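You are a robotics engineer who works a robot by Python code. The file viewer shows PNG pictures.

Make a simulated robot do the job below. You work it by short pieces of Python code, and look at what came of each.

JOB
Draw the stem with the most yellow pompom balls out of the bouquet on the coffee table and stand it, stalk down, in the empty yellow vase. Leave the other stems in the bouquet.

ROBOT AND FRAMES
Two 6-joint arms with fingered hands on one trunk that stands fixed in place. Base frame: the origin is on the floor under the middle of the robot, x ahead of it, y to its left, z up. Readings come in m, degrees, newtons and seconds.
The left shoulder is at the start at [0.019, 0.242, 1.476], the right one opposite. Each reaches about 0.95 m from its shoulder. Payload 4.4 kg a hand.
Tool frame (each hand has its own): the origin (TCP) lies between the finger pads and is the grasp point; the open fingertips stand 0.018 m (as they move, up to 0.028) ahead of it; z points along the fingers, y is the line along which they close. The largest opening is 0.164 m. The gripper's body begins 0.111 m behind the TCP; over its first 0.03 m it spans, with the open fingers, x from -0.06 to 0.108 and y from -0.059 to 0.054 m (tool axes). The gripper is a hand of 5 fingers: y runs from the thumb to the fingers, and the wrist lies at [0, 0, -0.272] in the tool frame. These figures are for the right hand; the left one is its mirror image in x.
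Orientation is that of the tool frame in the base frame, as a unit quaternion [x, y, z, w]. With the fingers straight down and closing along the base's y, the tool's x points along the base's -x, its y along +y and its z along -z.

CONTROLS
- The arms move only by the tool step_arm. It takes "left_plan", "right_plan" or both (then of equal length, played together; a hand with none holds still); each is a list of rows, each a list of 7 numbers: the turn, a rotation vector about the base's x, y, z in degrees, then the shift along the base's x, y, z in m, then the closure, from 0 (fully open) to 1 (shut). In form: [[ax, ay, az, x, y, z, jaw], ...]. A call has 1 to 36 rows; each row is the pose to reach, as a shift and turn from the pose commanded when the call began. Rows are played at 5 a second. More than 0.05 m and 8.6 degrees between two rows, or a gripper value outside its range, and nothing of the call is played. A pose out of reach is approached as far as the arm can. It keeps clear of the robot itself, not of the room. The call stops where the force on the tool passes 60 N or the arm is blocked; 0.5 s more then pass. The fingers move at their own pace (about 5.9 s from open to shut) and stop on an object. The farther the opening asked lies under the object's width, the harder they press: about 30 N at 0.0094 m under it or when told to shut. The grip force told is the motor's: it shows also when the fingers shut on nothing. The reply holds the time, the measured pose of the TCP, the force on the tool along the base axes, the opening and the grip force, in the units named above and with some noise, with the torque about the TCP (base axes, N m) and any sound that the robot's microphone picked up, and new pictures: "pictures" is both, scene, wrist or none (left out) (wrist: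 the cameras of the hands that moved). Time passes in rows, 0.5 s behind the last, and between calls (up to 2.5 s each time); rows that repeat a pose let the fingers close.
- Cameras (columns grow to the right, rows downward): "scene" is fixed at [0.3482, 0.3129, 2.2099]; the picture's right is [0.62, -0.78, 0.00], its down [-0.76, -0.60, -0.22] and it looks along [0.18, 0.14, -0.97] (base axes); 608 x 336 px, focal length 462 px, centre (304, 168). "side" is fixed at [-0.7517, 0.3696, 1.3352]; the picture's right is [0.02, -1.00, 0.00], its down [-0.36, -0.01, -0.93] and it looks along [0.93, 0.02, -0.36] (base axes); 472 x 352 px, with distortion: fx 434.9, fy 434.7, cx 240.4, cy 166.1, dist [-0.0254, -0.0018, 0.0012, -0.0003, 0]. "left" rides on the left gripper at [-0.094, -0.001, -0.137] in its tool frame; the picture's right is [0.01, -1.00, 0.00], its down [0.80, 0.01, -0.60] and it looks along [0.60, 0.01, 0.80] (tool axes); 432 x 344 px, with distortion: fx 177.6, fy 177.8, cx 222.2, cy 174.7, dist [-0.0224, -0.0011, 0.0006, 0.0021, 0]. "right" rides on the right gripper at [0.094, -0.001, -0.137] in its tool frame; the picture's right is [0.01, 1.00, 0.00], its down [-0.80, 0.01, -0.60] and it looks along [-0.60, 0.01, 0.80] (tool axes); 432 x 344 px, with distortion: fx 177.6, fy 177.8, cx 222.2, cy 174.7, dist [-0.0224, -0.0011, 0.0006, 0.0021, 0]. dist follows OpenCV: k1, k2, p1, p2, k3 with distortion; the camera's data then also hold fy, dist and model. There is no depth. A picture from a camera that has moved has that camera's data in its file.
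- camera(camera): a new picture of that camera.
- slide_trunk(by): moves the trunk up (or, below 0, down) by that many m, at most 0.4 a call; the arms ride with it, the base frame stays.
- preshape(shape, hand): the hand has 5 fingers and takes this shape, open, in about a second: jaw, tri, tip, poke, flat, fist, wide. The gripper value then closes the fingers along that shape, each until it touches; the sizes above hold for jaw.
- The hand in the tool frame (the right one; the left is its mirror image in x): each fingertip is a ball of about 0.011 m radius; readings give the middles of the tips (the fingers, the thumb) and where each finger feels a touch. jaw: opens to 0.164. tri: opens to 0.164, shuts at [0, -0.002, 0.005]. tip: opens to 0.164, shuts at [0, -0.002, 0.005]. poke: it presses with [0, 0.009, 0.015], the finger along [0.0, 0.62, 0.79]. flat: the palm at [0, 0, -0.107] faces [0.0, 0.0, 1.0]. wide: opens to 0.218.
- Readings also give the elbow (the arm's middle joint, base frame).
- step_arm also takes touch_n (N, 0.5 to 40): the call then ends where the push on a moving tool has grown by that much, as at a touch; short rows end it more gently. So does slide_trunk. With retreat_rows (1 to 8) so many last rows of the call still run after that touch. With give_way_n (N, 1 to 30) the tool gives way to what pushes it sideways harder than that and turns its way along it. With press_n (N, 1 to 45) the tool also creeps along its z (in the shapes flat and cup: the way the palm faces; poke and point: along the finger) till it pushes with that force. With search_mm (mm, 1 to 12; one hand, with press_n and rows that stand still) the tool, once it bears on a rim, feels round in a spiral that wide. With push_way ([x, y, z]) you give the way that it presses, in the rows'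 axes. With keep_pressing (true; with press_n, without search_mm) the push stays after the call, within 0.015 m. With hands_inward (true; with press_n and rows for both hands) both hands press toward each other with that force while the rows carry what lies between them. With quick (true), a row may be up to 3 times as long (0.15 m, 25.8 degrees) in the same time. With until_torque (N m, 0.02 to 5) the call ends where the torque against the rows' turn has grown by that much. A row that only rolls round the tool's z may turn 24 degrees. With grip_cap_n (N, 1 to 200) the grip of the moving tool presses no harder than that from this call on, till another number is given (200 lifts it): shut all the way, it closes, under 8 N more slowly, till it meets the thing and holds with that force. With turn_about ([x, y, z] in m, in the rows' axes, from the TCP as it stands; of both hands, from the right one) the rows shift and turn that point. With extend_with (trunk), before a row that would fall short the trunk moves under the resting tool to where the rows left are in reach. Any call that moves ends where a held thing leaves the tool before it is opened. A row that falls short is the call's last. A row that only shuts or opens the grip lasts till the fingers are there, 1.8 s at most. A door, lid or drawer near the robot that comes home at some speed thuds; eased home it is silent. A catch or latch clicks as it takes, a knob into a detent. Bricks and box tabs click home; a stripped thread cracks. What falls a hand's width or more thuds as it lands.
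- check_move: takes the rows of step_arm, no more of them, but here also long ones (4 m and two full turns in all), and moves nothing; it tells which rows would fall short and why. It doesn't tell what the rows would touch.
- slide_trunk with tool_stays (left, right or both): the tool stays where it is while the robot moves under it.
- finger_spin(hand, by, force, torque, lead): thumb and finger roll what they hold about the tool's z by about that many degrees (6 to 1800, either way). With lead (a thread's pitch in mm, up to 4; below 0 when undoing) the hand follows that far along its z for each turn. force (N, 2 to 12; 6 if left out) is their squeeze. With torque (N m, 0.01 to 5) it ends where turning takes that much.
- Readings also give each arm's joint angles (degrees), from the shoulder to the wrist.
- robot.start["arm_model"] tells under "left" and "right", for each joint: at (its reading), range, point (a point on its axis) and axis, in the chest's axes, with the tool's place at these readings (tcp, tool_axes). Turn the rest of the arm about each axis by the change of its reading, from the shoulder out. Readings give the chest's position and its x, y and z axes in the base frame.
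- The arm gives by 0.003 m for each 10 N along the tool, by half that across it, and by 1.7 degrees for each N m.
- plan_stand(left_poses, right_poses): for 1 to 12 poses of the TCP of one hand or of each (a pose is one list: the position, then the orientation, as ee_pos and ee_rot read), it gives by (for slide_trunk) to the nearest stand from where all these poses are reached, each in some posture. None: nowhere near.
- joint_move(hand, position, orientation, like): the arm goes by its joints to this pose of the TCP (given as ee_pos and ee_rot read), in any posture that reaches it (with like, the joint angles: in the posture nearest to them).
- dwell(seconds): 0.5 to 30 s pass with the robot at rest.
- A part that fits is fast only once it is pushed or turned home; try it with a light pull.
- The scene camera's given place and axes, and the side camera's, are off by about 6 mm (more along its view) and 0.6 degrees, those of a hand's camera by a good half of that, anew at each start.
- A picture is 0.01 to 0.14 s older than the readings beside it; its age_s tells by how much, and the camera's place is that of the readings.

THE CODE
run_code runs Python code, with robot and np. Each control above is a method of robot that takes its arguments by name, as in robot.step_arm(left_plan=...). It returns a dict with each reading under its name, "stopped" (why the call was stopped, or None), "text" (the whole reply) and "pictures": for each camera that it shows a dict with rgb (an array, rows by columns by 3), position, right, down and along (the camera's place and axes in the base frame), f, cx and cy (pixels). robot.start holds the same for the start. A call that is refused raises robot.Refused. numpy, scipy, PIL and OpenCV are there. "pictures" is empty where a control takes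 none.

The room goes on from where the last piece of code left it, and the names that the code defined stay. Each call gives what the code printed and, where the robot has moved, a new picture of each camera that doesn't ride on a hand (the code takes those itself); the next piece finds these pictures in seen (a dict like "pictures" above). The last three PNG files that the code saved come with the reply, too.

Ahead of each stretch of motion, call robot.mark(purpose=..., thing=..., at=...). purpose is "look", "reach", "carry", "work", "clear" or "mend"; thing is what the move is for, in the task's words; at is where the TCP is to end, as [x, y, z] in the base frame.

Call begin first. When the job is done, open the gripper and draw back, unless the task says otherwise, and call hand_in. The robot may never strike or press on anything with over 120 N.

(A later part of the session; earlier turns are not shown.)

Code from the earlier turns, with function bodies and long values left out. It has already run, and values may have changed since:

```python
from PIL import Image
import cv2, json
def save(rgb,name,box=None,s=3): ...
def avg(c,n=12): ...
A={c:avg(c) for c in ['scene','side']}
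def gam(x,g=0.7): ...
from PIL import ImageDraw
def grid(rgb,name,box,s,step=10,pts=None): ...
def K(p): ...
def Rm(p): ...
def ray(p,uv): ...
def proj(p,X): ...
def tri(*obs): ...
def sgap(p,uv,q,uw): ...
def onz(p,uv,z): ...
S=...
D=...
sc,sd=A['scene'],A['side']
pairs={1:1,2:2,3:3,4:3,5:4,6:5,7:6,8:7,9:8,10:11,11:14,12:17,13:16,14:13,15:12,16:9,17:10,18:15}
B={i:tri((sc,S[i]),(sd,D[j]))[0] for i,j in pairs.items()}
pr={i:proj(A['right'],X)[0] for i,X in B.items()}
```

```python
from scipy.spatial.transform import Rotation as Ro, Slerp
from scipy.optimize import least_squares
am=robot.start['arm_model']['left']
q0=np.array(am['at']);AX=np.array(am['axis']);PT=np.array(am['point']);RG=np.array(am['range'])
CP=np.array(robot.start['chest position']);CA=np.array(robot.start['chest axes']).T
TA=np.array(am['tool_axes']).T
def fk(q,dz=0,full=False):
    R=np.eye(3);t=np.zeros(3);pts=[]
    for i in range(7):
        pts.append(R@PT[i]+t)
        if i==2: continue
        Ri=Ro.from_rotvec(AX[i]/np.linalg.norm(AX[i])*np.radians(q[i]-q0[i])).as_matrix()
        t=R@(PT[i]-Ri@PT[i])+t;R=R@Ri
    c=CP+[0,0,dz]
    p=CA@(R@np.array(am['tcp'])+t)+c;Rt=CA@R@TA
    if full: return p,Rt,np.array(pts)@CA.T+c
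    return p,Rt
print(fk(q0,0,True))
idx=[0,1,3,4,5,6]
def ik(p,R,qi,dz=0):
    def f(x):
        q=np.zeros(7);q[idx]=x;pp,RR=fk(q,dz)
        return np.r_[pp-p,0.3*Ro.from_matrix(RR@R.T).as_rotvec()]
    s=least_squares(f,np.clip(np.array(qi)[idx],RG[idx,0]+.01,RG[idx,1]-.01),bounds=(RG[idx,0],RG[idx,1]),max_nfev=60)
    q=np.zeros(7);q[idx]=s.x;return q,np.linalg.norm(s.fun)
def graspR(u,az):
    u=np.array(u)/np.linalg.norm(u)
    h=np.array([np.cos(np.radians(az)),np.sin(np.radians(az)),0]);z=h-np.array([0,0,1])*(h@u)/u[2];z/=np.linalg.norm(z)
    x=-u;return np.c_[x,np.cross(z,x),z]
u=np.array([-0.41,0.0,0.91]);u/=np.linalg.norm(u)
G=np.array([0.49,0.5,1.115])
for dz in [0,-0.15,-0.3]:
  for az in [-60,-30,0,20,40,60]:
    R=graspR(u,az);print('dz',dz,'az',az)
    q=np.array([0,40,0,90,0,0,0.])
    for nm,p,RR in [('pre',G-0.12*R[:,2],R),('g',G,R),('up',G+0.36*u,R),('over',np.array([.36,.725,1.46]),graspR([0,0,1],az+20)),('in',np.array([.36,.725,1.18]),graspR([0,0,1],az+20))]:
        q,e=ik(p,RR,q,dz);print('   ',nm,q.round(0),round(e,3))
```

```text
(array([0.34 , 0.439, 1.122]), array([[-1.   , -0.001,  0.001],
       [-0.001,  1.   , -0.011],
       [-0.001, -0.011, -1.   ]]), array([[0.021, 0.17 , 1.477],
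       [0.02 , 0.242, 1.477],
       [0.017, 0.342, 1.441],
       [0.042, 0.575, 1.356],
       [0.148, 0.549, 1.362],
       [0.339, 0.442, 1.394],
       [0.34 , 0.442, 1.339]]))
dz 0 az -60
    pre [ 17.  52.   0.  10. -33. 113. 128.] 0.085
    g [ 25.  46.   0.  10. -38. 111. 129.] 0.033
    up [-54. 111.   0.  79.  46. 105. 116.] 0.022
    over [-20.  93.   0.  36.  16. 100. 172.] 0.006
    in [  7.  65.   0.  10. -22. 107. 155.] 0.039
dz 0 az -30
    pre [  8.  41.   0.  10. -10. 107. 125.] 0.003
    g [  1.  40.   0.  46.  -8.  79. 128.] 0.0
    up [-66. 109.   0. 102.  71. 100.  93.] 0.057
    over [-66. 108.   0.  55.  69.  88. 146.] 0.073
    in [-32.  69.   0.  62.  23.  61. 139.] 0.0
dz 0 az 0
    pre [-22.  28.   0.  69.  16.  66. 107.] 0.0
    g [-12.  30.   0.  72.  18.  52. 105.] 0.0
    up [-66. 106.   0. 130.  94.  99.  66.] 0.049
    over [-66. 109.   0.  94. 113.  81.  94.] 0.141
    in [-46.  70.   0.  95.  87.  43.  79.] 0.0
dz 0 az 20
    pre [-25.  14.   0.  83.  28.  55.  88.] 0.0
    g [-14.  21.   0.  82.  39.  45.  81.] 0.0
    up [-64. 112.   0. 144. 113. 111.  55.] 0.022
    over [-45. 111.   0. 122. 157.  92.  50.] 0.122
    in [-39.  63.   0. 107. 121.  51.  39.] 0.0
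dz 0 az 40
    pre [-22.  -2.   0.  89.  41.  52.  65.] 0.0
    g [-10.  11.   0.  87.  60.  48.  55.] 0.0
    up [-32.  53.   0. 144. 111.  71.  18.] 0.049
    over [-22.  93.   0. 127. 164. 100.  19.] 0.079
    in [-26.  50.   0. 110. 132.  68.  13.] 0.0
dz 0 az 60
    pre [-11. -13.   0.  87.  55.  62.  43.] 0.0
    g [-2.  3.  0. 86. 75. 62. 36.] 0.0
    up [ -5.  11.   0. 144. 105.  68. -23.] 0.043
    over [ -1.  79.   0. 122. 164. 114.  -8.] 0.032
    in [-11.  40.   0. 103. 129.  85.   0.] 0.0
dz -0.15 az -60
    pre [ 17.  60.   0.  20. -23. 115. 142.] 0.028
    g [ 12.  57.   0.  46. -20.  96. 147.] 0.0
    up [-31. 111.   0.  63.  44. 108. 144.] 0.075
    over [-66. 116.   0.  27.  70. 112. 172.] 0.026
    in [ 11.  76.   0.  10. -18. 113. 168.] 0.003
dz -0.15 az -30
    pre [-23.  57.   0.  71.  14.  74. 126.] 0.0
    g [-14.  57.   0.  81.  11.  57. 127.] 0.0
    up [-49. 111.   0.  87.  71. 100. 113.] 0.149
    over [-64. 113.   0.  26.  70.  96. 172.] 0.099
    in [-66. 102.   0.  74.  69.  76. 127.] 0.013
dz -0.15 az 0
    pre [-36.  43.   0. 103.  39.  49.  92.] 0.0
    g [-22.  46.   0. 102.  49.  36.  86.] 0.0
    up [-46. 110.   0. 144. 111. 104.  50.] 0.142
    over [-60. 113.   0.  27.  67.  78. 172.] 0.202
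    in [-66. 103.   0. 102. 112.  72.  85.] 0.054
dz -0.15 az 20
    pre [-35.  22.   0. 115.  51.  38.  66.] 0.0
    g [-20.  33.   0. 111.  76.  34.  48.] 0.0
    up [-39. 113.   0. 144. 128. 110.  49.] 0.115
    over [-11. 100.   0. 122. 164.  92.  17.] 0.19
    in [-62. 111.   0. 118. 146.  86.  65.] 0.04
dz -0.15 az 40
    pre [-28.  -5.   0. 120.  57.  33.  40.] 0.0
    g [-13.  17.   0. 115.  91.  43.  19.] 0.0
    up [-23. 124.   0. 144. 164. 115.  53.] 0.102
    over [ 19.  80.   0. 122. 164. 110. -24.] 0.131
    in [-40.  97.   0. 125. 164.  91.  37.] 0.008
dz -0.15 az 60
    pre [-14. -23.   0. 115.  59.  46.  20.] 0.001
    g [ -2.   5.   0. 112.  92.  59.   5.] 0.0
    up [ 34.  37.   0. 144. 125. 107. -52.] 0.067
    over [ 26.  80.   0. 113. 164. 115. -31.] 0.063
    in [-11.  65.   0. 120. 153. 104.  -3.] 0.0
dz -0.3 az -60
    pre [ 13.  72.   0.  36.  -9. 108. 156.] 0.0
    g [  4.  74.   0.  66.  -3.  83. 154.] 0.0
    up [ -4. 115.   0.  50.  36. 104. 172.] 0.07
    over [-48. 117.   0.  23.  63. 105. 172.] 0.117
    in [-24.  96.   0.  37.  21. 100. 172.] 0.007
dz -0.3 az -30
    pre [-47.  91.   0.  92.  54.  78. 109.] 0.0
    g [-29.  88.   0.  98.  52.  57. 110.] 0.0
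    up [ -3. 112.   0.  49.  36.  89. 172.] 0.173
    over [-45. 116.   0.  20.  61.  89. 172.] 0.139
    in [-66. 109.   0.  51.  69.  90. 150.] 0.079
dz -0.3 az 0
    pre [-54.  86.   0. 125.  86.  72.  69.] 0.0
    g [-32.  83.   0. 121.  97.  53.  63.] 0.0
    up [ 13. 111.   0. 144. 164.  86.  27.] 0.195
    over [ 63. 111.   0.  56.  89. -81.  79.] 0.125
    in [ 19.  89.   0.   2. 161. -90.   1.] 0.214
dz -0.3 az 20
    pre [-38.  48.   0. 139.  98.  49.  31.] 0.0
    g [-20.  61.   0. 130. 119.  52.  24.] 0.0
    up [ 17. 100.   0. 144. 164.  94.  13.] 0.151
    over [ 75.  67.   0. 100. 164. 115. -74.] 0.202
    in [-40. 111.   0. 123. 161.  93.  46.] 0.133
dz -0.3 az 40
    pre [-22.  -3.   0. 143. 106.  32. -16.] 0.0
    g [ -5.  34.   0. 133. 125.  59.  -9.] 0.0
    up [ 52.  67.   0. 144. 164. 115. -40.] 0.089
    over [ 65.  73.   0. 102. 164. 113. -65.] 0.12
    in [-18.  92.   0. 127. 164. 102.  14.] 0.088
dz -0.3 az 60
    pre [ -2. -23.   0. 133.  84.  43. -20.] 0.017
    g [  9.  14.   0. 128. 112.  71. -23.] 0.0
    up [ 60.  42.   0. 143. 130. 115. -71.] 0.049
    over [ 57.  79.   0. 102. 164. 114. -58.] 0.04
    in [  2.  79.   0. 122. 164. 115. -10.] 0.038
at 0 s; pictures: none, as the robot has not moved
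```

```python
_fk=fk
def fk(q,dz=0,full=False):
    o=_fk(q,dz,full)
    return (CA@o[0],CA@o[1],o[2]@CA.T) if full else (CA@o[0],CA@o[1])
print(fk(q0)[0])
def marg(q): return min(np.min(q[idx]-RG[idx,0]),np.min(RG[idx,1]-q[idx]))
def udir(l,a): l=np.radians(l);a=np.radians(a);return np.array([np.sin(l)*np.cos(a),np.sin(l)*np.sin(a),np.cos(l)])
L=0.70
seeds=[np.array([0,60,0,110,130,80,10.]),np.array([-20,70,0,60,30,70,130.])]
def best(p,R,dz=0):
    o=[ik(p,R,s,dz) for s in seeds];o=[x for x in o if x[1]<1e-3]
    return max(o,key=lambda x:marg(x[0]))[0] if o else None
print('over yellow')
for l,a in [(0,0)]+[(l,a) for l in (8,15) for a in range(-180,180,45)]:
    uu=udir(l,a);out=[]
    for az in range(-20,111,20):
        q=best(np.array([.36,.725,.72])+L*uu,graspR(uu,az))
        if q is not None: out.append((az,int(marg(q))))
    print(l,a,out)
print('out of bouquet')
for l in (24,16,8,0):
    uu=udir(l,180);out=[]
    for az in range(-20,111,20):
        q=best(np.array([.66,.5,.80])+L*uu,graspR(uu,az))
        if q is not None: out.append((az,int(marg(q))))
    print(l,out)
```

```text
[0.332 0.42  1.132]
over yellow
0 0 []
8 -180 []
8 -135 []
8 -90 [(80, 7), (100, 2)]
8 -45 [(80, 13), (100, 8)]
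8 0 [(-20, 0), (80, 9), (100, 12)]
8 45 [(100, 13)]
8 90 []
8 135 [(-20, 0)]
15 -180 [(-20, 0)]
15 -135 []
15 -90 [(60, 2), (80, 14), (100, 13)]
15 -45 [(60, 20), (80, 24), (100, 14)]
15 0 [(-20, 16), (60, 22), (80, 20), (100, 22)]
15 45 [(60, 2), (80, 19), (100, 19)]
15 90 []
15 135 [(0, 11)]
out of bouquet
24 [(80, 9)]
16 [(40, 3), (60, 10), (80, 16), (100, 2)]
8 [(40, 5), (60, 26), (80, 18), (100, 5)]
0 [(-20, 24), (0, 27), (20, 26), (40, 34), (60, 31), (80, 22), (100, 12)]
at 0 s; pictures: none, as the robot has not moved
```

```python
cmd={'p':np.array(robot.start['left_ee_pos']),'R':Ro.from_quat(robot.start['left_ee_rot']).as_matrix(),'j':0.0}
def rows(poses):
    return [list(np.degrees(Ro.from_matrix(R@cmd['R'].T).as_rotvec()))+list(p-cmd['p'])+[float(j)] for p,R,j in poses]
def ease(n):
    t=np.linspace(0,1,2001);v=np.minimum(1,np.minimum(t,1-t)/0.22+0.05);s=np.cumsum(v);s=(s-s[0])/(s[-1]-s[0])
    return np.interp(np.arange(1,n+1)/n,t,s)
def line(p1,R1,j1,n):
    sl=Slerp([0,1],Ro.from_matrix([cmd['R'],R1]))
    return [(cmd['p']+(p1-cmd['p'])*s,sl(s).as_matrix(),cmd['j']+(j1-cmd['j'])*(i+1)/n) for i,s in enumerate(ease(n))]
R1=graspR(u,22);p1=G-0.15*R1[:,2]
ps=line(p1,R1,0.5,22)
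q=q0.copy()
for p,R,j in ps:
    q,e=ik(p,R,q)
    cam=p+R@[-0.094,0,-0.137]
    print(p,q.round(0),round(e,3),R.T@(B[17]-p),round(np.linalg.norm(cam-B[16]),3))
print(robot.check_move(left_plan=rows(ps))['text'])
```

```text
[0.331 0.421 1.133] [  -4.   72.    0.  122. -107.   95.  -60.] 0.0 [-0.113  0.039 -0.016] 0.123
[0.332 0.422 1.131] [  -6.   75.    0.  124. -107.   90.  -59.] 0.0 [-0.113  0.038 -0.013] 0.127
[0.333 0.422 1.129] [ -11.   79.    0.  126. -108.   82.  -56.] 0.0 [-0.114  0.036 -0.008] 0.133
[0.334 0.424 1.125] [ -17.   85.    0.  129. -111.   71.  -51.] 0.0 [-0.114  0.033 -0.001] 0.141
[0.336 0.425 1.121] [ -26.   93.    0.  132. -118.   57.  -42.] 0.0 [-0.113  0.03   0.007] 0.152
[0.337 0.427 1.117] [ -34.   98.    0.  134. -132.   46.  -29.] 0.0 [-0.113  0.026  0.015] 0.163
[0.339 0.428 1.113] [ -38.   95.    0.  136. -147.   45.  -20.] 0.0 [-0.111  0.022  0.023] 0.175
[0.341 0.43  1.108] [ -40.   86.    0.  137. -159.   46.  -19.] 0.0 [-0.11   0.019  0.031] 0.186
[0.343 0.431 1.104] [ -38.   73.    0.  137. -164.   49.  -27.] 0.011 [-0.107  0.015  0.039] 0.198
[0.344 0.433 1.1  ] [ -36.   66.    0.  134. -164.   48.  -33.] 0.036 [-0.105  0.011  0.046] 0.209
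[0.346 0.434 1.095] [ -35.   62.    0.  131. -164.   42.  -37.] 0.063 [-0.102  0.007  0.054] 0.221
[0.348 0.436 1.091] [ -36.   54.    0.  123. -164.   27.  -46.] 0.086 [-0.098  0.003  0.061] 0.232
[0.35  0.438 1.087] [ -46.   39.    0.  122.  -56.  -16. -172.] 0.028 [-0.094 -0.     0.068] 0.243
[0.351 0.439 1.082] [ -43.   30.    0.  120.  -65.  -16. -172.] 0.006 [-0.09  -0.004  0.075] 0.253
[0.353 0.441 1.078] [ -42.   24.    0.  116.  -96.  -16. -144.] 0.0 [-0.085 -0.008  0.082] 0.264
[0.355 0.442 1.074] [ -40.   20.    0.  109. -125.  -21. -117.] 0.0 [-0.079 -0.012  0.088] 0.274
[0.357 0.444 1.069] [ -37.   17.    0.  102. -140.  -29. -104.] 0.0 [-0.073 -0.016  0.095] 0.284
[0.358 0.445 1.065] [ -33.   15.    0.   95. -146.  -39.  -98.] 0.0 [-0.067 -0.02   0.1  ] 0.293
[0.36  0.446 1.062] [ -30.   14.    0.   89. -149.  -46.  -94.] 0.0 [-0.061 -0.023  0.105] 0.3
[0.361 0.447 1.059] [ -28.   13.    0.   84. -151.  -52.  -93.] 0.0 [-0.057 -0.025  0.108] 0.305
[0.361 0.448 1.058] [ -26.   13.    0.   81. -151.  -56.  -92.] 0.0 [-0.054 -0.027  0.11 ] 0.309
[0.362 0.448 1.057] [ -25.   13.    0.   79. -152.  -57.  -91.] 0.0 [-0.053 -0.027  0.11 ] 0.31
left hand would fall short: row 9, 10, 11, 12, 13, 14, 15, 16, 17, 18, 19, 20, 21, 22 (row 9: joint 4 at its end (1 is at the shoulder); short by 0.002 m and 4.0 degrees; another posture of the arm reaches the last pose; with extend_with the robot looks for a place from which the rows are in reach)
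left fingertips at the last pose, as now bent (base frame): [[0.321, 0.539, 1.083], [0.333, 0.539, 1.056], [0.345, 0.539, 1.031], [0.357, 0.539, 1.004], [0.396, 0.36, 1.069]]
at 0 s; pictures: scene, side
```

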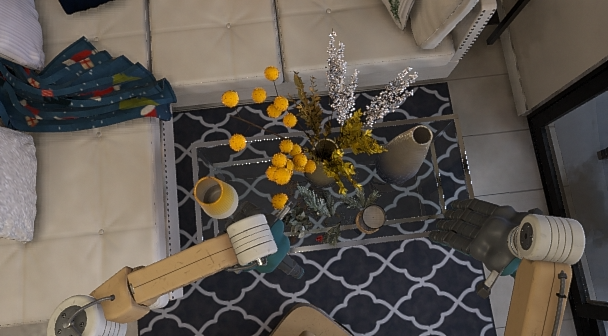

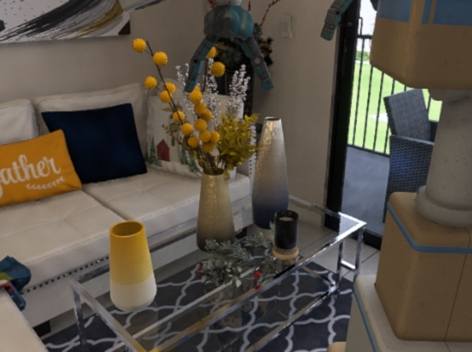

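```python
q1,e=ik(p1,R1,np.array([-25,14,0,83,28,55,88.]));print(q1,e)
def handpts(w=0.164):
    P=[]
    for x in (-.043,-.014,.014,.043):
        for s in np.linspace(0,1,6): P.append([x,0.04+s*(0.093-0.04),-0.11+s*0.117])
    for s in np.linspace(0,1,6): P.append([0,-0.04-s*(0.096-0.04),-0.11+s*0.113])
    P+=[[-0.094,0,-0.137],[-0.094,0.02,-0.125],[-0.094,-0.02,-0.125],[-.05,0,-.11],[.05,0,-.11]]
    return np.array(P)
BB=np.array(list(B.values()))
def clear(p,R):
    H=handpts()@R.T+p;d=np.linalg.norm(H[:,None]-BB[None],axis=2);return d.min()-0.035
n=26;ps=[];q=q0.copy();Rp=cmd['R']
Rc=cmd['R']@fk(q0)[1].T
for i,s in enumerate(ease(n)):
    pj,R=fk(q0+(q1-q0)*s)
    R=Ro.from_rotvec(Ro.from_matrix(Rc).as_rotvec()*(1-s)).as_matrix()@Ro.from_matrix(R).as_matrix()
    p=cmd['p']+(p1-cmd['p'])*s+np.array([-0.03,0,0])*np.sin(np.pi*s)
    ps.append((p,R,0.55*(i+1)/n));q,e=ik(p,R,q)
    print(pj,p,q.round(0),round(e,3),round(clear(p,R),3),round(np.degrees(Ro.from_matrix(R@Rp.T).magnitude()),1),R[:,2]);Rp=R
print(robot.check_move(left_plan=rows(ps))['text'])
```

```text
[-25.224  12.78    0.     79.279  28.388  57.262  88.721] 1.692526976732929e-13
[0.33  0.415 1.129] [0.33  0.421 1.133] [  -3.   72.    0.  121. -105.   96.  -60.] 0.0 0.047 1.8 [-0.001 -0.016 -1.   ]
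[0.326 0.403 1.124] [0.329 0.421 1.132] [  -3.   73.    0.  118. -101.   94.  -59.] 0.0 0.051 4.1 [-0.018 -0.067 -0.998]
[0.32  0.386 1.117] [0.328 0.422 1.13 ] [ -4.  75.   0. 115. -96.  92. -59.] 0.0 0.05 6.4 [-0.041 -0.147 -0.988]
[0.312 0.362 1.11 ] [0.326 0.423 1.128] [ -5.  75.   0. 109. -89.  90. -58.] 0.0 0.043 8.8 [-0.069 -0.254 -0.965]
[0.304 0.332 1.106] [0.323 0.424 1.125] [ -5.  74.   0. 102. -82.  91. -58.] 0.0 0.031 11.3 [-0.097 -0.386 -0.917]
[0.297 0.298 1.106] [0.321 0.425 1.121] [ -4.  71.   0.  94. -76.  94. -56.] 0.0 0.035 13.5 [-0.117 -0.533 -0.838]
[0.293 0.267 1.112] [0.319 0.427 1.117] [ -2.  67.   0.  84. -70.  98. -52.] 0.0 0.052 13.9 [-0.122 -0.668 -0.735]
[0.292 0.24  1.123] [0.317 0.428 1.114] [ -0.  64.   0.  75. -66. 103. -48.] 0.0 0.035 14.0 [-0.11  -0.784 -0.611]
[0.294 0.218 1.138] [0.315 0.429 1.11 ] [  2.  60.   0.  65. -62. 108. -43.] 0.0 0.023 14.2 [-0.081 -0.877 -0.473]
[0.3   0.202 1.155] [0.315 0.431 1.106] [  5.  56.   0.  54. -59. 113. -37.] 0.0 0.02 14.3 [-0.037 -0.945 -0.324]
[0.309 0.193 1.173] [0.315 0.432 1.103] [  4.  53.   0.  48. -53. 115. -29.] 0.009 0.028 14.5 [ 0.023 -0.985 -0.171]
[0.32 0.19 1.19] [0.315 0.433 1.099] [  3.  51.   0.  45. -46. 115. -19.] 0.021 0.044 14.6 [ 0.096 -0.995 -0.019]
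[0.333 0.194 1.206] [0.316 0.434 1.095] [  1.  48.   0.  41. -39. 115.  -8.] 0.029 0.064 14.6 [ 0.18  -0.975  0.127]
[0.347 0.204 1.219] [0.318 0.436 1.092] [  0.  45.   0.  38. -32. 115.   3.] 0.032 0.084 14.7 [ 0.271 -0.926  0.261]
[0.361 0.221 1.227] [0.32  0.437 1.088] [ -1.  42.   0.  35. -26. 115.  15.] 0.032 0.104 14.8 [ 0.367 -0.85   0.378]
[0.374 0.242 1.23 ] [0.324 0.438 1.084] [ -1.  38.   0.  32. -19. 115.  27.] 0.027 0.116 14.8 [ 0.462 -0.749  0.475]
[0.385 0.268 1.227] [0.327 0.44  1.081] [ -0.  35.   0.  28. -13. 115.  38.] 0.018 0.101 14.8 [ 0.555 -0.626  0.548]
[0.393 0.297 1.218] [0.332 0.441 1.077] [  1.  31.   0.  23.  -6. 115.  50.] 0.005 0.093 14.8 [ 0.64  -0.486  0.595]
[0.398 0.328 1.202] [0.337 0.442 1.073] [ -5.  28.   0.  32.   1. 106.  61.] 0.0 0.092 14.9 [ 0.715 -0.335  0.614]
[0.399 0.359 1.179] [0.342 0.444 1.07 ] [-11.  25.   0.  45.   7.  94.  70.] 0.0 0.098 14.9 [ 0.776 -0.176  0.606]
[0.395 0.389 1.15 ] [0.347 0.445 1.066] [-16.  22.   0.  56.  13.  83.  77.] 0.0 0.104 14.6 [ 0.821 -0.018  0.571]
[0.387 0.412 1.122] [0.352 0.446 1.063] [-20.  19.   0.  65.  17.  74.  83.] 0.0 0.109 12.4 [0.845 0.113 0.522]
[0.378 0.428 1.096] [0.356 0.447 1.061] [-22.  16.   0.  71.  22.  67.  86.] 0.0 0.11 9.8 [0.856 0.213 0.472]
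[0.37  0.439 1.076] [0.359 0.448 1.059] [-24.  14.   0.  75.  25.  62.  88.] 0.0 0.111 7.2 [0.858 0.284 0.429]
[0.364 0.446 1.063] [0.361 0.448 1.058] [-25.  13.   0.  78.  27.  59.  88.] 0.0 0.106 4.6 [0.857 0.327 0.399]
[0.362 0.448 1.057] [0.362 0.448 1.057] [-25.  13.   0.  79.  28.  57.  89.] 0.0 0.103 2.0 [0.856 0.346 0.385]
left hand would fall short: row 12, 13, 14, 15, 16, 17, 18, 19, 20, 21, 22, 23, 24, 25, 26 (row 12: joint 5 at its end (1 is at the shoulder); short by 0.003 m and 4.0 degrees; another posture of the arm reaches the last pose; with extend_with the robot looks for a place from which the rows are in reach)
left fingertips at the last pose, as now bent (base frame): [[0.321, 0.539, 1.083], [0.333, 0.539, 1.056], [0.345, 0.539, 1.031], [0.357, 0.539, 1.004], [0.396, 0.36, 1.069]]
at 0 s; pictures: scene, side
```

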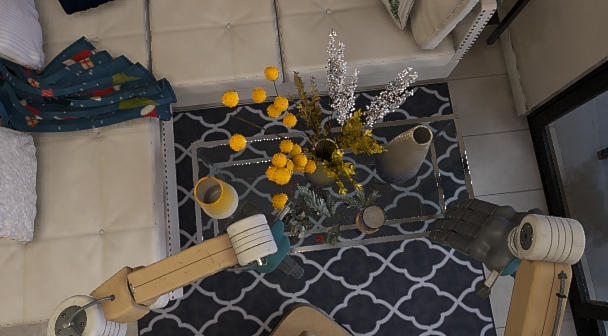

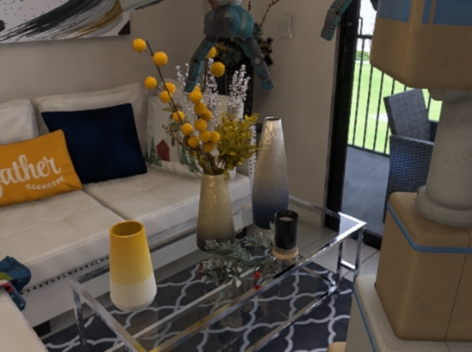

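```python
def bent(p1,R1,j1,n,rb,pb,sk=1.0):
    sl=Slerp([0,1],Ro.from_matrix([cmd['R'],R1]));o=[]
    for i,s in enumerate(ease(n)):
        b=np.sin(np.pi*s**sk)
        o.append((cmd['p']+(p1-cmd['p'])*s+np.array(pb)*b,sl(s).as_matrix()@Ro.from_rotvec(np.radians(rb)*b).as_matrix(),cmd['j']+(j1-cmd['j'])*(i+1)/n))
    return o
def sim(ps,q,dz=0,show=False):
    Q=[q];E=[];C=[];T=[];Rp=cmd['R'];pp=cmd['p']
    for p,R,j in ps:
        q,e=ik(p,R,q,dz);Q.append(q);E.append(e);C.append(clear(p,R));T.append(np.degrees(Ro.from_matrix(R@Rp.T).magnitude()))
        if show: print(p,q.round(0),round(e,3),round(C[-1],3),round(T[-1],1),round(np.linalg.norm(p-pp),3))
        Rp=R;pp=p
    Q=np.array(Q);return dict(end=Q[-1].round(0),err=round(max(E),3),dq=np.abs(np.diff(Q,axis=0)).max().round(1),j6=Q[:,5].min().round(0),clr=round(min(C),3),turn=round(sum(T)),mx=round(max(T),1),marg=round(min(marg(x) for x in Q)))
for a in (15,25,35,45):
    for pb in ([-0.02,0,0],[-0.02,-0.03,0]):
        print(a,pb,sim(bent(p1,R1,0.55,26,[a,0,0],pb),q0))
```

```text
15 [-0.02, 0, 0] {'end': array([ -25.,   13.,    0.,   79., -152.,  -57.,  -91.]), 'err': np.float64(0.041), 'dq': np.float64(112.3), 'j6': np.float64(-57.0), 'clr': np.float64(0.046), 'turn': 120, 'mx': np.float64(6.0), 'marg': 0}
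15 [-0.02, -0.03, 0] {'end': array([ -25.,   13.,    0.,   79., -152.,  -57.,  -91.]), 'err': np.float64(0.037), 'dq': np.float64(115.6), 'j6': np.float64(-57.0), 'clr': np.float64(0.046), 'turn': 120, 'mx': np.float64(6.0), 'marg': 0}
25 [-0.02, 0, 0] {'end': array([ -25.,   13.,    0.,   79., -152.,  -57.,  -91.]), 'err': np.float64(0.026), 'dq': np.float64(79.0), 'j6': np.float64(-57.0), 'clr': np.float64(0.046), 'turn': 127, 'mx': np.float64(6.7), 'marg': 0}
25 [-0.02, -0.03, 0] {'end': array([ -25.,   13.,    0.,   79., -152.,  -57.,  -91.]), 'err': np.float64(0.021), 'dq': np.float64(66.1), 'j6': np.float64(-57.0), 'clr': np.float64(0.046), 'turn': 127, 'mx': np.float64(6.7), 'marg': 0}
35 [-0.02, 0, 0] {'end': array([ -25.,   13.,    0.,   79., -152.,  -57.,  -91.]), 'err': np.float64(0.081), 'dq': np.float64(113.1), 'j6': np.float64(-57.0), 'clr': np.float64(0.046), 'turn': 138, 'mx': np.float64(7.6), 'marg': 0}
35 [-0.02, -0.03, 0] {'end': array([ -25.,   13.,    0.,   79., -152.,  -57.,  -91.]), 'err': np.float64(0.069), 'dq': np.float64(110.4), 'j6': np.float64(-57.0), 'clr': np.float64(0.046), 'turn': 138, 'mx': np.float64(7.6), 'marg': 0}
45 [-0.02, 0, 0] {'end': array([ -25.,   13.,    0.,   79., -152.,  -57.,  -91.]), 'err': np.float64(0.106), 'dq': np.float64(110.4), 'j6': np.float64(-57.0), 'clr': np.float64(0.046), 'turn': 150, 'mx': np.float64(8.5), 'marg': 0}
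45 [-0.02, -0.03, 0] {'end': array([ -25.,   13.,    0.,   79., -152.,  -57.,  -91.]), 'err': np.float64(0.096), 'dq': np.float64(108.1), 'j6': np.float64(-57.0), 'clr': np.float64(0.041), 'turn': 150, 'mx': np.float64(8.5), 'marg': 0}
at 0 s; pictures: none, as the robot has not moved
```

```python
AXn=np.array([a/np.linalg.norm(a) if np.linalg.norm(a)>0 else a for a in AX])
def fkN(Q,dz=0):
    n=len(Q);R=np.tile(np.eye(3),(n,1,1));t=np.zeros((n,3))
    for i in idx:
        Ri=Ro.from_rotvec(AXn[i][None]*np.radians(Q[:,i]-q0[i])[:,None]).as_matrix()
        t=np.einsum('nij,nj->ni',R,PT[i]-Ri@PT[i])+t;R=R@Ri
    p=((R@np.array(am['tcp'])+t)@CA.T+CP+[0,0,dz])@CA.T
    return p,CA@CA@R@TA
N=16;H0=handpts()
def unpack(x):
    Q=np.zeros((N+1,7));Q[0]=q0;Q[-1]=q1;Q[1:-1][:,idx]=x.reshape(N-1,6);return Q
def cost(x):
    Q=unpack(x);p,R=fkN(Q)
    dr=Ro.from_matrix(R[1:]@R[:-1].transpose(0,2,1)).as_rotvec()
    H=np.einsum('nij,kj->nki',R,H0)+p[:,None]
    d=np.linalg.norm(H[:,:,None]-BB[None,None],axis=3).min((1,2))-0.035
    return np.r_[dr.ravel(),8*np.diff(p,axis=0).ravel(),0.55*np.radians(np.diff(Q,axis=0)).ravel(),20*np.maximum(0,0.06-d[2:]),1.0*np.radians(np.diff(Q,2,axis=0)).ravel()]
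x0=np.linspace(q0,q1,N+1)[1:-1][:,idx].ravel()
s=least_squares(cost,x0,max_nfev=60)
Q=unpack(s.x)
from scipy.interpolate import CubicSpline
n=30
Qs=CubicSpline(np.linspace(0,1,N+1),Q)(ease(n));pp,RR=fkN(Qs)
ps=[(pp[i]+(cmd['p']-fk(q0)[0])*(1-e_),Ro.from_matrix(RR[i]).as_matrix(),0.55*(i+1)/n) for i,e_ in enumerate(ease(n))]
print(sim(ps,q0,show=True))
print(robot.check_move(left_plan=rows(ps))['text'])
```

```text
[0.329 0.421 1.134] [  -3.   71.    0.  121. -106.   97.  -60.] 0.0 0.047 1.3 0.001
[0.327 0.42  1.136] [  -2.   72.    0.  120. -104.   98.  -58.] 0.0 0.052 3.0 0.003
[0.322 0.419 1.139] [  -2.   73.    0.  119. -101.   98.  -55.] 0.0 0.06 4.5 0.005
[0.316 0.416 1.143] [ -2.  73.   0. 117. -97.  98. -51.] 0.0 0.062 6.1 0.008
[0.309 0.414 1.149] [ -1.  74.   0. 114. -91.  99. -47.] 0.0 0.064 7.9 0.01
[0.3   0.411 1.155] [ -1.  75.   0. 110. -85. 100. -41.] 0.0 0.059 10.2 0.011
[0.293 0.409 1.16 ] [ -1.  75.   0. 105. -79. 102. -35.] 0.0 0.057 12.5 0.009
[0.288 0.406 1.161] [ -1.  73.   0.  99. -73. 103. -30.] 0.0 0.059 12.9 0.006
[0.286 0.401 1.161] [ -1.  71.   0.  92. -68. 105. -25.] 0.0 0.064 12.9 0.005
[0.283 0.397 1.161] [ -2.  68.   0.  86. -62. 107. -19.] 0.0 0.07 13.1 0.005
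[0.281 0.393 1.159] [ -2.  65.   0.  80. -57. 109. -14.] 0.0 0.062 13.2 0.005
[0.28  0.39  1.158] [ -3.  61.   0.  74. -51. 111.  -8.] 0.0 0.059 13.2 0.004
[0.282 0.389 1.156] [ -4.  58.   0.  68. -46. 112.  -2.] 0.0 0.058 13.2 0.004
[0.287 0.389 1.153] [ -4.  55.   0.  63. -40. 112.   5.] 0.0 0.064 13.1 0.005
[0.291 0.389 1.15 ] [ -5.  51.   0.  59. -34. 112.  12.] 0.0 0.074 13.0 0.006
[0.296 0.391 1.146] [ -7.  48.   0.  56. -28. 111.  19.] 0.0 0.086 12.9 0.006
[0.302 0.393 1.142] [ -8.  44.   0.  53. -22. 110.  26.] 0.0 0.099 12.8 0.007
[0.307 0.396 1.136] [ -9.  40.   0.  52. -16. 108.  34.] 0.0 0.111 12.6 0.008
[0.313 0.4   1.13 ] [-11.  37.   0.  52. -10. 105.  41.] 0.0 0.121 12.5 0.009
[0.319 0.405 1.123] [-13.  33.   0.  53.  -5. 101.  48.] 0.0 0.106 12.4 0.01
[0.325 0.41  1.115] [-15.  29.   0.  55.   0.  96.  55.] 0.0 0.094 12.3 0.011
[0.331 0.416 1.107] [-16.  26.   0.  58.   5.  91.  62.] 0.0 0.088 12.1 0.012
[0.337 0.422 1.098] [-18.  23.   0.  62.  10.  85.  68.] 0.0 0.09 12.0 0.013
[0.344 0.429 1.088] [-20.  20.   0.  65.  14.  79.  74.] 0.0 0.098 11.8 0.013
[0.349 0.435 1.08 ] [-22.  17.   0.  69.  18.  73.  78.] 0.0 0.105 10.4 0.012
[0.353 0.44  1.072] [-23.  15.   0.  73.  22.  68.  82.] 0.0 0.111 8.5 0.01
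[0.357 0.443 1.066] [-24.  14.   0.  75.  24.  64.  85.] 0.0 0.112 6.8 0.008
[0.359 0.446 1.062] [-25.  13.   0.  77.  26.  60.  87.] 0.0 0.108 5.0 0.006
[0.361 0.447 1.059] [-25.  13.   0.  79.  28.  58.  88.] 0.0 0.104 3.2 0.004
[0.362 0.448 1.057] [-25.  13.   0.  79.  28.  57.  89.] 0.0 0.103 1.5 0.002
{'end': array([-25.,  13.,   0.,  79.,  28.,  57.,  89.]), 'err': np.float64(0.0), 'dq': np.float64(7.4), 'j6': np.float64(57.0), 'clr': np.float64(0.047), 'turn': 297, 'mx': np.float64(13.2), 'marg': 3}
left hand would fall short: row 18 (row 18: joint 5 at its end (1 is at the shoulder); short by 0.01 m and 333.0 degrees; another posture of the arm reaches the last pose; with extend_with the robot looks for a place from which the rows are in reach)
left fingertips at the last pose, as now bent (base frame): [[0.321, 0.539, 1.083], [0.333, 0.539, 1.056], [0.345, 0.539, 1.031], [0.357, 0.539, 1.004], [0.396, 0.36, 1.069]]
at 0 s; pictures: scene, side
```

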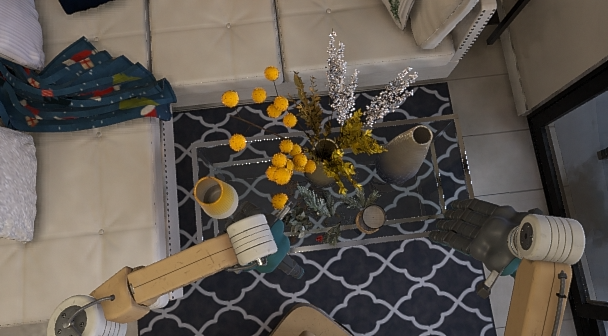

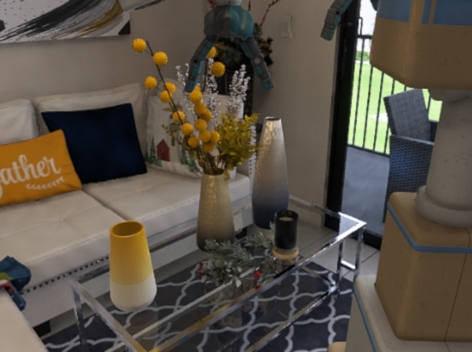

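```python
seeds=[np.array([-20,70,0,110,-30,-80,-140.]),np.array([-20,70,0,60,-130,-70,-70.])]
print('over yellow')
for l,a in [(0,0)]+[(l,a) for l in (8,15) for a in range(-180,180,45)]:
    uu=udir(l,a);out=[]
    for az in range(-20,111,10):
        q=best(np.array([.36,.725,.72])+L*uu,graspR(uu,az))
        if q is not None: out.append((az,int(marg(q))))
    print(l,a,out)
print('out of bouquet')
for l in (24,16,8,0):
    uu=udir(l,180);out=[]
    for az in range(-20,111,10):
        q=best(np.array([.66,.5,.80])+L*uu,graspR(uu,az))
        if q is not None: out.append((az,int(marg(q))))
    print(l,out)
q1f,e=ik(p1,R1,np.array([-25,14,0,83,-152,-55,-92.]))
for s in np.linspace(0,1,15):
    p,R=fk(q0+(q1f-q0)*s);print(p,round(clear(p,R),3))
```

```text
over yellow
0 0 [(80, 3)]
8 -180 [(100, 8), (110, 3)]
8 -135 []
8 -90 [(60, 7)]
8 -45 []
8 0 [(-20, 1), (60, 1)]
8 45 [(-10, 6), (70, 2)]
8 90 [(-10, 8)]
8 135 [(-20, 3), (-10, 8), (100, 20), (110, 4)]
15 -180 [(-20, 0)]
15 -135 []
15 -90 []
15 -45 []
15 0 [(-20, 7), (-10, 3), (40, 24), (50, 6)]
15 45 [(50, 19), (60, 15), (70, 3)]
15 90 [(10, 21), (90, 12), (100, 0)]
15 135 [(0, 17)]
out of bouquet
24 []
16 [(30, 3)]
8 [(20, 7)]
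0 [(-20, 24), (-10, 48), (0, 12), (10, 0)]
[0.332 0.42  1.132] 0.043
[0.375 0.404 1.108] 0.005
[0.416 0.394 1.09 ] -0.023
[0.453 0.392 1.078] -0.026
[0.484 0.396 1.069] -0.019
[0.507 0.405 1.063] -0.019
[0.523 0.418 1.059] -0.02
[0.529 0.433 1.056] -0.024
[0.527 0.448 1.054] -0.02
[0.516 0.461 1.053] -0.014
[0.497 0.47  1.052] 0.003
[0.471 0.474 1.052] 0.021
[0.439 0.472 1.052] 0.048
[0.402 0.464 1.054] 0.081
[0.362 0.448 1.057] 0.103
at 0 s; pictures: none, as the robot has not moved
```

```python
def fkJ(Q,dz=0):
    n=len(Q);R=np.tile(np.eye(3),(n,1,1));t=np.zeros((n,3));ax=[];pt=[]
    for i in idx:
        ax.append(R@AXn[i]);pt.append(R@PT[i]+t)
        Ri=Ro.from_rotvec(AXn[i][None]*np.radians(Q[:,i]-q0[i])[:,None]).as_matrix()
        t=np.einsum('nij,nj->ni',R,PT[i]-Ri@PT[i])+t;R=R@Ri
    pc=R@np.array(am['tcp'])+t;M=CA@CA
    J=np.stack([np.c_[np.cross(a,pc-o)@M.T,0.3*a@M.T] for a,o in zip(ax,pt)],2)
    return (pc@CA.T+CP+[0,0,dz])@CA.T,M@R@TA,J
def ikN(P,Rs,Q,dz=0,it=60):
    Q=Q.copy()
    for k in range(it):
        p,R,J=fkJ(Q,dz)
        e=np.c_[P-p,0.3*Ro.from_matrix(Rs@R.transpose(0,2,1)).as_rotvec()]
        d=np.linalg.solve(J.transpose(0,2,1)@J+1e-4*np.eye(6),np.einsum('nij,ni->nj',J,e)[...,None])[...,0]
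        d=np.degrees(d);d*=np.minimum(1,10/np.abs(d).max(1).clip(1e-9))[:,None]
        Q[:,idx]+=d
    return Q,np.linalg.norm(e,axis=1),np.linalg.svd(J,compute_uv=False)[:,-1]
def margN(Q): return np.minimum((Q[:,idx]-RG[idx,0]).min(1),(RG[idx,1]-Q[:,idx]).min(1))
def scan(bot,seed,L=0.70,top=14):
    c=[(l,a,az) for l in (0,5,10,15,20,25) for a in (range(-180,180,30) if l else [0]) for az in range(0,131,5)]
    P=np.array([np.array(bot)+L*udir(l,a) for l,a,az in c]);Rs=np.array([graspR(udir(l,a),az) for l,a,az in c])
    Q,e,sv=ikN(P,Rs,np.tile(seed,(len(c),1)));m=margN(Q)
    res={}
    for i in range(len(c)):
        if e[i]<1e-3 and m[i]>2: res.setdefault(c[i][:2],[]).append(i)
    for k,v in res.items():
        b=max(v,key=lambda i:min(m[i],sv[i]*500));print(k,[c[i][2] for i in v],c[b][2],Q[b].round(0),round(sv[b],3))
scan([.36,.725,.715],np.array([-5,60,0,120,-30,-90,-170.]))
```

```text
(0, 0) [80] 80 [ -13.   88.    0.  120.   -3. -106. -170.] 0.034
(5, -120) [75] 75 [ -23.   93.    0.  132.   -8. -112. -160.] 0.02
(5, -90) [70] 70 [ -19.   88.    0.  131.  -13. -107. -169.] 0.028
(5, -60) [65] 65 [ -21.   94.    0.  128.   -7.  -99. -165.] 0.022
(5, -30) [65] 65 [ -17.   93.    0.  123.   -4.  -93. -169.] 0.027
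(5, 0) [65] 65 [ -23.  104.    0.  117.    5.  -86. -158.] 0.012
(5, 30) [70] 70 [ -18.   99.    0.  113.    7.  -87. -164.] 0.022
(5, 60) [75] 75 [ -23.  106.    0.  110.   13.  -87. -155.] 0.01
(5, 90) [85] 85 [ -11.   92.    0.  108.    7.  -99. -168.] 0.035
(5, 120) [90] 90 [ -13.   94.    0.  111.    9. -105. -162.] 0.029
(5, 150) [90] 90 [ -25.  107.    0.  116.   20. -106. -144.] 0.005
(10, -90) [55] 55 [ -34.   97.    0.  140.  -22. -104. -159.] 0.014
(10, -60) [50] 50 [ -34.  110.    0.  133.   -9.  -92. -151.] 0.0
(10, -30) [50] 50 [ -28.  109.    0.  122.   -2.  -78. -156.] 0.003
(10, 30) [60] 60 [ -19.  102.    0.  103.   10.  -66. -167.] 0.021
(10, 60) [70] 70 [ -23.  106.    0.   99.   17.  -69. -159.] 0.01
(10, 90) [0, 85] 0 [ -44.   94.    0.   49. -132.  -64.  -16.] 0.028
(10, 120) [0, 100] 100 [ -10.   93.    0.   99.   15. -104. -164.] 0.036
(10, 150) [105] 105 [ -20.  103.    0.  108.   26. -112. -145.] 0.014
(15, 0) [0] 0 [ -42.  113.    0.   73. -123.  -33.  -31.] 0.005
(15, 30) [15] 15 [ -51.  117.    0.   68. -101.  -30.  -36.] 0.016
(15, 60) [60] 60 [ -39.  118.    0.   84.   20.  -41. -146.] 0.02
(15, 90) [10, 15] 10 [ -33.   90.    0.   43. -144.  -53.   -5.] 0.028
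(15, 120) [0, 5, 10, 105] 5 [ -45.   86.    0.   42. -129.  -71.  -15.] 0.033
(20, -60) [25] 25 [ -36.  110.    0.  135.  -23.  -73. -159.] 0.0
(20, -30) [20] 20 [ -27.  111.    0.  110.  -10.  -35. -159.] 0.0
(20, 0) [0, 5, 10] 0 [   6.   84.    0.   65.  -53.   32. -138.] 0.06
(20, 30) [5, 10, 15] 15 [  10.   82.    0.   51.  -61.   31. -128.] 0.056
(20, 60) [25, 30, 35] 25 [  -3.   87.    0.   46.  -36.   24. -136.] 0.04
(20, 90) [25, 30, 75, 80] 75 [ -50.  121.    0.   72.   38.  -37. -144.] 0.03
(20, 120) [15, 20, 105, 110] 15 [ -42.   83.    0.   38. -130.  -65.  -10.] 0.031
(20, 150) [0, 5, 130] 0 [ -44.   74.    0.   34. -129.  -92.  -18.] 0.035
(25, 90) [45] 45 [ -21.   91.    0.   47.  -34.    9. -114.] 0.017
(25, 120) [25, 30, 105] 25 [ -38.   80.    0.   34. -132.  -56.   -3.] 0.027
(25, 150) [10, 15, 20] 10 [ -44.   69.    0.   32. -125.  -90.  -16.] 0.033
at 0 s; pictures: none, as the robot has not moved
```

```python
_g=graspR
print('P');scan([.36,.725,.715],np.array([-5,60,0,120,150,90,10.]))
graspR=lambda u,az:_g(u,az)@np.diag([-1,-1,1.])
print('U');scan([.36,.725,.715],np.array([-5,60,0,120,-30,-90,10.]))
graspR=_g
```

```text
0, 95, 100, 105, 110, 115, 120] 95 [ 27.  54.   0.  80. 146.  96. -29.] 0.107
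(10, 60) [95, 100, 105, 110, 115, 120, 125] 120 [ 47.  51.   0.  42. 132.  99. -20.] 0.057
(10, 90) [110, 115, 120, 125, 130] 130 [ 48.  55.   0.  37. 136. 103. -16.] 0.048
(10, 120) [0] 0 [-64.  97.   0.  56.  71.  77. 151.] 0.028
(15, -120) [80, 85, 90, 95, 100] 95 [ -4.  31.   0. 132. 102. 106. -31.] 0.097
(15, -90) [60, 65, 70, 75, 80, 85, 90, 95, 100, 105, 110] 90 [  6.  20.   0. 121.  95.  93. -37.] 0.13
(15, -60) [40, 45, 50, 55, 60, 65, 70, 75, 80, 85, 90, 95, 100, 105, 110, 115] 75 [ 10.  28.   0. 118. 114.  87. -44.] 0.117
(15, -30) [55, 60, 65, 70, 75, 80, 85, 90, 95, 100, 105, 110, 115, 120] 70 [ 16.  43.   0. 108. 138.  88. -42.] 0.113
(15, 0) [0, 70, 75, 80, 85, 90, 95, 100, 105, 110] 85 [ 30.  44.   0.  81. 137.  89. -38.] 0.115
(15, 30) [15, 85, 90, 95, 100, 105, 110] 100 [ 44.  48.   0.  52. 136.  87. -29.] 0.075
(15, 60) [95, 100, 105, 110] 110 [ 49.  54.   0.  37. 140.  85. -23.] 0.047
(15, 90) [15, 115, 120, 125] 120 [ 43.  61.   0.  41. 149.  93. -19.] 0.052
(15, 120) [5, 10, 130] 5 [-45.  86.   0.  42.  51.  71. 165.] 0.033
(20, -120) [80, 85, 90, 95, 100, 105, 110, 115] 105 [ -2.  14.   0. 129.  81. 101. -28.] 0.112
(20, -90) [55, 60, 65, 70, 75, 80, 85, 90, 95, 100, 105, 110, 115] 95 [  7.   6.   0. 114.  76.  88. -31.] 0.144
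(20, -60) [25, 30, 35, 40, 45, 50, 55, 60, 65, 70, 75, 80, 85, 90, 95, 100, 105, 110, 115] 75 [ 12.  15.   0. 111.  99.  79. -45.] 0.124
(20, -30) [50, 55, 60, 65, 70, 75, 80, 85, 90, 95, 100, 105, 110] 70 [ 22.  32.   0.  98. 127.  82. -48.] 0.122
(20, 0) [0, 5, 10, 65, 70, 75, 80, 85, 90, 95, 100] 85 [ 40.  39.   0.  64. 130.  81. -38.] 0.095
(20, 30) [5, 10, 15, 80, 85, 90, 95] 15 [ 10.  82.   0.  51. 119. -31.  52.] 0.056
(20, 60) [25, 30, 35, 95, 100] 25 [ -3.  87.   0.  46. 144. -24.  44.] 0.04
(20, 90) [30, 110, 115] 30 [-46.  99.   0.  54.  65.  29. 163.] 0.02
(20, 120) [20] 20 [-56.  89.   0.  51.  71.  61. 159.] 0.036
(20, 150) [0, 5] 5 [-56.  78.   0.  48.  62.  87. 153.] 0.048
(25, -120) [70, 75, 80, 85, 90, 95, 100, 105, 110, 115, 120] 110 [ -6.  -1.   0. 127.  66.  96. -17.] 0.102
(25, -90) [45, 50, 55, 60, 65, 70, 75, 80, 85, 90, 95, 100, 105, 110, 115] 100 [  8.  -4.   0. 105.  60.  90. -22.] 0.13
(25, -60) [15, 25, 30, 35, 40, 45, 50, 55, 60, 65, 70, 75, 80, 85, 90, 95, 100, 105, 110] 65 [  9.   6.   0. 112.  95.  66. -47.] 0.11
(25, -30) [45, 50, 55, 60, 65, 70, 75, 80, 85, 90, 95, 100] 65 [ 25.  27.   0.  92. 125.  75. -52.] 0.118
(25, 0) [65, 70, 75, 80, 85] 80 [ 47.  37.   0.  50. 130.  72. -39.] 0.073
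(25, 30) [75, 80] 80 [ 58.  50.   0.  22. 147.  53. -38.] 0.023
(25, 90) [45] 45 [-21.  91.   0.  47. 146.  -9.  66.] 0.017
(25, 120) [30] 30 [-53.  86.   0.  48.  69.  50. 165.] 0.035
(25, 150) [10, 15, 20] 15 [-55.  72.   0.  47.  66.  84. 155.] 0.05
U
(0, 0) [80, 85, 90] 80 [ -13.   88.    0.  120.   -3. -106.   10.] 0.034
(5, -120) [75] 75 [ -23.   93.    0.  132.   -8. -112.   20.] 0.02
(5, -90) [70, 75, 80, 85, 90] 70 [ -19.   88.    0.  131.  -13. -107.   11.] 0.028
(5, -60) [65, 70, 75, 80, 85, 90, 95, 100, 105] 70 [ -11.   79.    0.  126.  -16. -102.   -2.] 0.043
(5, -30) [65, 70, 75, 80, 85, 90, 95, 100, 105, 110] 70 [ -7.  79.   0. 121. -13. -98.  -4.] 0.048
(5, 0) [65, 70, 75, 80, 85, 90, 95, 100, 105, 110, 115, 120] 70 [ -9.  85.   0. 116.  -5. -93.   1.] 0.044
(5, 30) [70, 75, 80, 85, 90, 95, 100, 105, 110, 115, 120, 125, 130] 75 [ -6.  85.   0. 111.  -2. -94.   0.] 0.048
(5, 60) [75, 80, 85, 90, 95, 100, 105, 110, 115, 120, 125, 130] 80 [ -7.  88.   0. 108.   2. -95.   5.] 0.044
(5, 90) [85, 90, 95, 100, 105] 85 [-11.  92.   0. 108.   7. -99.  12.] 0.035
(5, 120) [90, 95] 90 [ -13.   94.    0.  111.    9. -105.   18.] 0.029
(5, 150) [90] 90 [ -25.  107.    0.  116.   20. -106.   36.] 0.005
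(10, -90) [55, 60, 65, 70, 75, 80, 85, 90, 95, 100, 105] 80 [  -1.   44.    0.  129.  -56. -103.  -31.] 0.084
(10, -60) [50, 55, 60, 65, 70, 75, 80, 85, 90, 95, 100, 105, 110] 70 [  1.  52.   0. 125. -41. -97. -30.] 0.078
(10, -30) [50, 55, 60, 65, 70, 75, 80, 85, 90, 95, 100, 105, 110, 115, 120] 60 [ -4.  73.   0. 120. -15. -88. -16.] 0.06
(10, 0) [55, 60, 65, 70, 75, 80, 85, 90, 95, 100, 105, 110, 115, 120, 125] 65 [  2.  74.   0. 109.  -9. -85. -17.] 0.07
(10, 30) [60, 65, 70, 75, 80, 85, 90, 95, 100, 105, 110, 115, 120] 70 [  2.  79.   0. 101.  -1. -82. -11.] 0.067
(10, 60) [70, 75, 80, 85, 90, 95, 100, 105, 110, 115, 120, 125] 80 [  2.  82.   0.  95.   3. -86.  -7.] 0.064
(10, 90) [0, 85, 90, 95, 100, 105, 110, 115, 120, 125, 130] 90 [ -3.  87.   0.  95.   8. -93.   3.] 0.051
(10, 120) [0, 100, 105] 100 [ -10.   93.    0.   99.   15. -104.   16.] 0.036
(10, 150) [105] 105 [ -20.  103.    0.  108.   26. -112.   35.] 0.014
(15, -120) [80, 85, 90, 95, 100] 95 [  -4.   30.    0.  132.  -78. -106.  -31.] 0.097
(15, -90) [60, 65, 70, 75, 80, 85, 90, 95, 100, 105, 110] 90 [  6.  20.   0. 121. -85. -93. -37.] 0.13
(15, -60) [40, 45, 50, 55, 60, 65, 70, 75, 80, 85, 90, 95, 100, 105, 110, 115] 75 [ 10.  28.   0. 118. -66. -87. -44.] 0.117
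(15, -30) [40, 45, 50, 55, 60, 65, 70, 75, 80, 85, 90, 95, 100, 105, 110, 115, 120] 60 [  9.  53.   0. 115. -28. -85. -37.] 0.093
(15, 0) [0, 40, 45, 50, 55, 60, 65, 70, 75, 80, 85, 90, 95, 100, 105, 110] 55 [  6.  72.   0. 102.  -2. -71. -26.] 0.084
(15, 30) [15, 45, 50, 55, 60, 65, 70, 75, 80, 85, 90, 95, 100, 105, 110] 65 [ 11.  74.   0.  88.   2. -70. -24.] 0.089
(15, 60) [20, 60, 65, 70, 75, 80, 85, 90, 95, 100, 105, 110] 80 [ 13.  75.   0.  79.   2. -77. -19.] 0.084
(15, 90) [85, 90, 95, 100, 105, 110, 115, 120, 125] 90 [ -0.  86.   0.  82.  12. -83.  -2.] 0.058
(15, 120) [5, 10, 105, 110, 115, 120, 125, 130] 105 [-12.  96.   0.  89.  24. -97.  17.] 0.033
(20, -120) [80, 85, 90, 95, 100, 105, 110, 115] 105 [  -2.   14.    0.  129.  -99. -101.  -28.] 0.112
(20, -90) [55, 60, 65, 70, 75, 80, 85, 90, 95, 100, 105, 110, 115] 95 [   7.    6.    0.  114. -104.  -88.  -31.] 0.144
(20, -60) [25, 30, 35, 40, 45, 50, 55, 60, 65, 70, 75, 80, 85, 90, 95, 100, 105, 110, 115] 75 [ 12.  15.   0. 111. -81. -79. -45.] 0.124
(20, -30) [20, 25, 30, 35, 40, 45, 50, 55, 60, 65, 70, 75, 80, 85, 90, 95, 100, 105, 110] 60 [ 17.  40.   0. 107. -38. -79. -49.] 0.115
(20, 0) [0, 5, 10, 15, 20, 25, 30, 35, 40, 45, 50, 55, 60, 65, 70, 75, 80, 85, 90, 95, 100] 50 [ 16.  65.   0.  92.   1. -64. -41.] 0.109
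(20, 30) [5, 10, 15, 20, 25, 30, 35, 40, 45, 50, 55, 60, 65, 70, 75, 80, 85, 90, 95] 60 [ 21.  69.   0.  73.   7. -59. -39.] 0.104
(20, 60) [25, 30, 35, 40, 50, 55, 60, 65, 70, 75, 80, 85, 90, 95, 100] 75 [ 21.  73.   0.  63.   7. -62. -30.] 0.085
(20, 90) [30, 75, 80, 85, 90, 95, 100, 105, 110, 115] 95 [ 16.  77.   0.  62.   6. -77. -16.] 0.07
(20, 120) [20, 105, 110, 115, 120, 125, 130] 110 [ -8.  92.   0.  76.  25. -91.  10.] 0.043
(20, 150) [0, 5, 130] 5 [ -56.   77.    0.   48. -118.  -87.  153.] 0.048
(25, -120) [70, 75, 80, 85, 90, 95, 100, 105, 110, 115, 120] 110 [  -6.   -2.    0.  127. -114.  -96.  -17.] 0.102
(25, -90) [45, 50, 55, 60, 65, 70, 75, 80, 85, 90, 95, 100, 105, 110, 115] 100 [   8.   -4.    0.  105. -120.  -90.  -22.] 0.13
(25, -60) [15, 20, 25, 30, 35, 40, 45, 50, 55, 60, 65, 70, 75, 80, 85, 90, 95, 100, 105, 110] 65 [  9.   6.   0. 112. -86. -66. -47.] 0.11
(25, -30) [0, 5, 10, 15, 20, 25, 30, 35, 40, 45, 50, 55, 60, 65, 70, 75, 80, 85, 90, 95, 100] 55 [ 20.  34.   0. 101. -38. -73. -56.] 0.119
(25, 0) [0, 5, 10, 15, 20, 25, 30, 35, 40, 45, 50, 55, 60, 65, 70, 75, 80, 85] 45 [ 25.  59.   0.  80.   7. -57. -56.] 0.126
(25, 30) [20, 25, 30, 35, 40, 45, 50, 55, 60, 65, 70, 75, 80] 55 [ 35.  64.   0.  52.  13. -48. -58.] 0.084
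(25, 60) [35, 40, 45, 50, 55, 60, 65, 70, 75, 80] 65 [ 34.  71.   0.  38.  19. -43. -52.] 0.053
(25, 90) [45, 50, 55, 60, 70, 80, 85, 90, 95, 100] 80 [  9.  83.   0.  52.  25. -52. -22.] 0.061
(25, 120) [30, 105, 110, 115, 120, 125, 130] 120 [ 13.  81.   0.  52.  11. -89.  -6.] 0.052
(25, 150) [10, 15, 20] 15 [ -55.   72.    0.   46. -114.  -85.  155.] 0.05
at 0 s; pictures: none, as the robot has not moved
```

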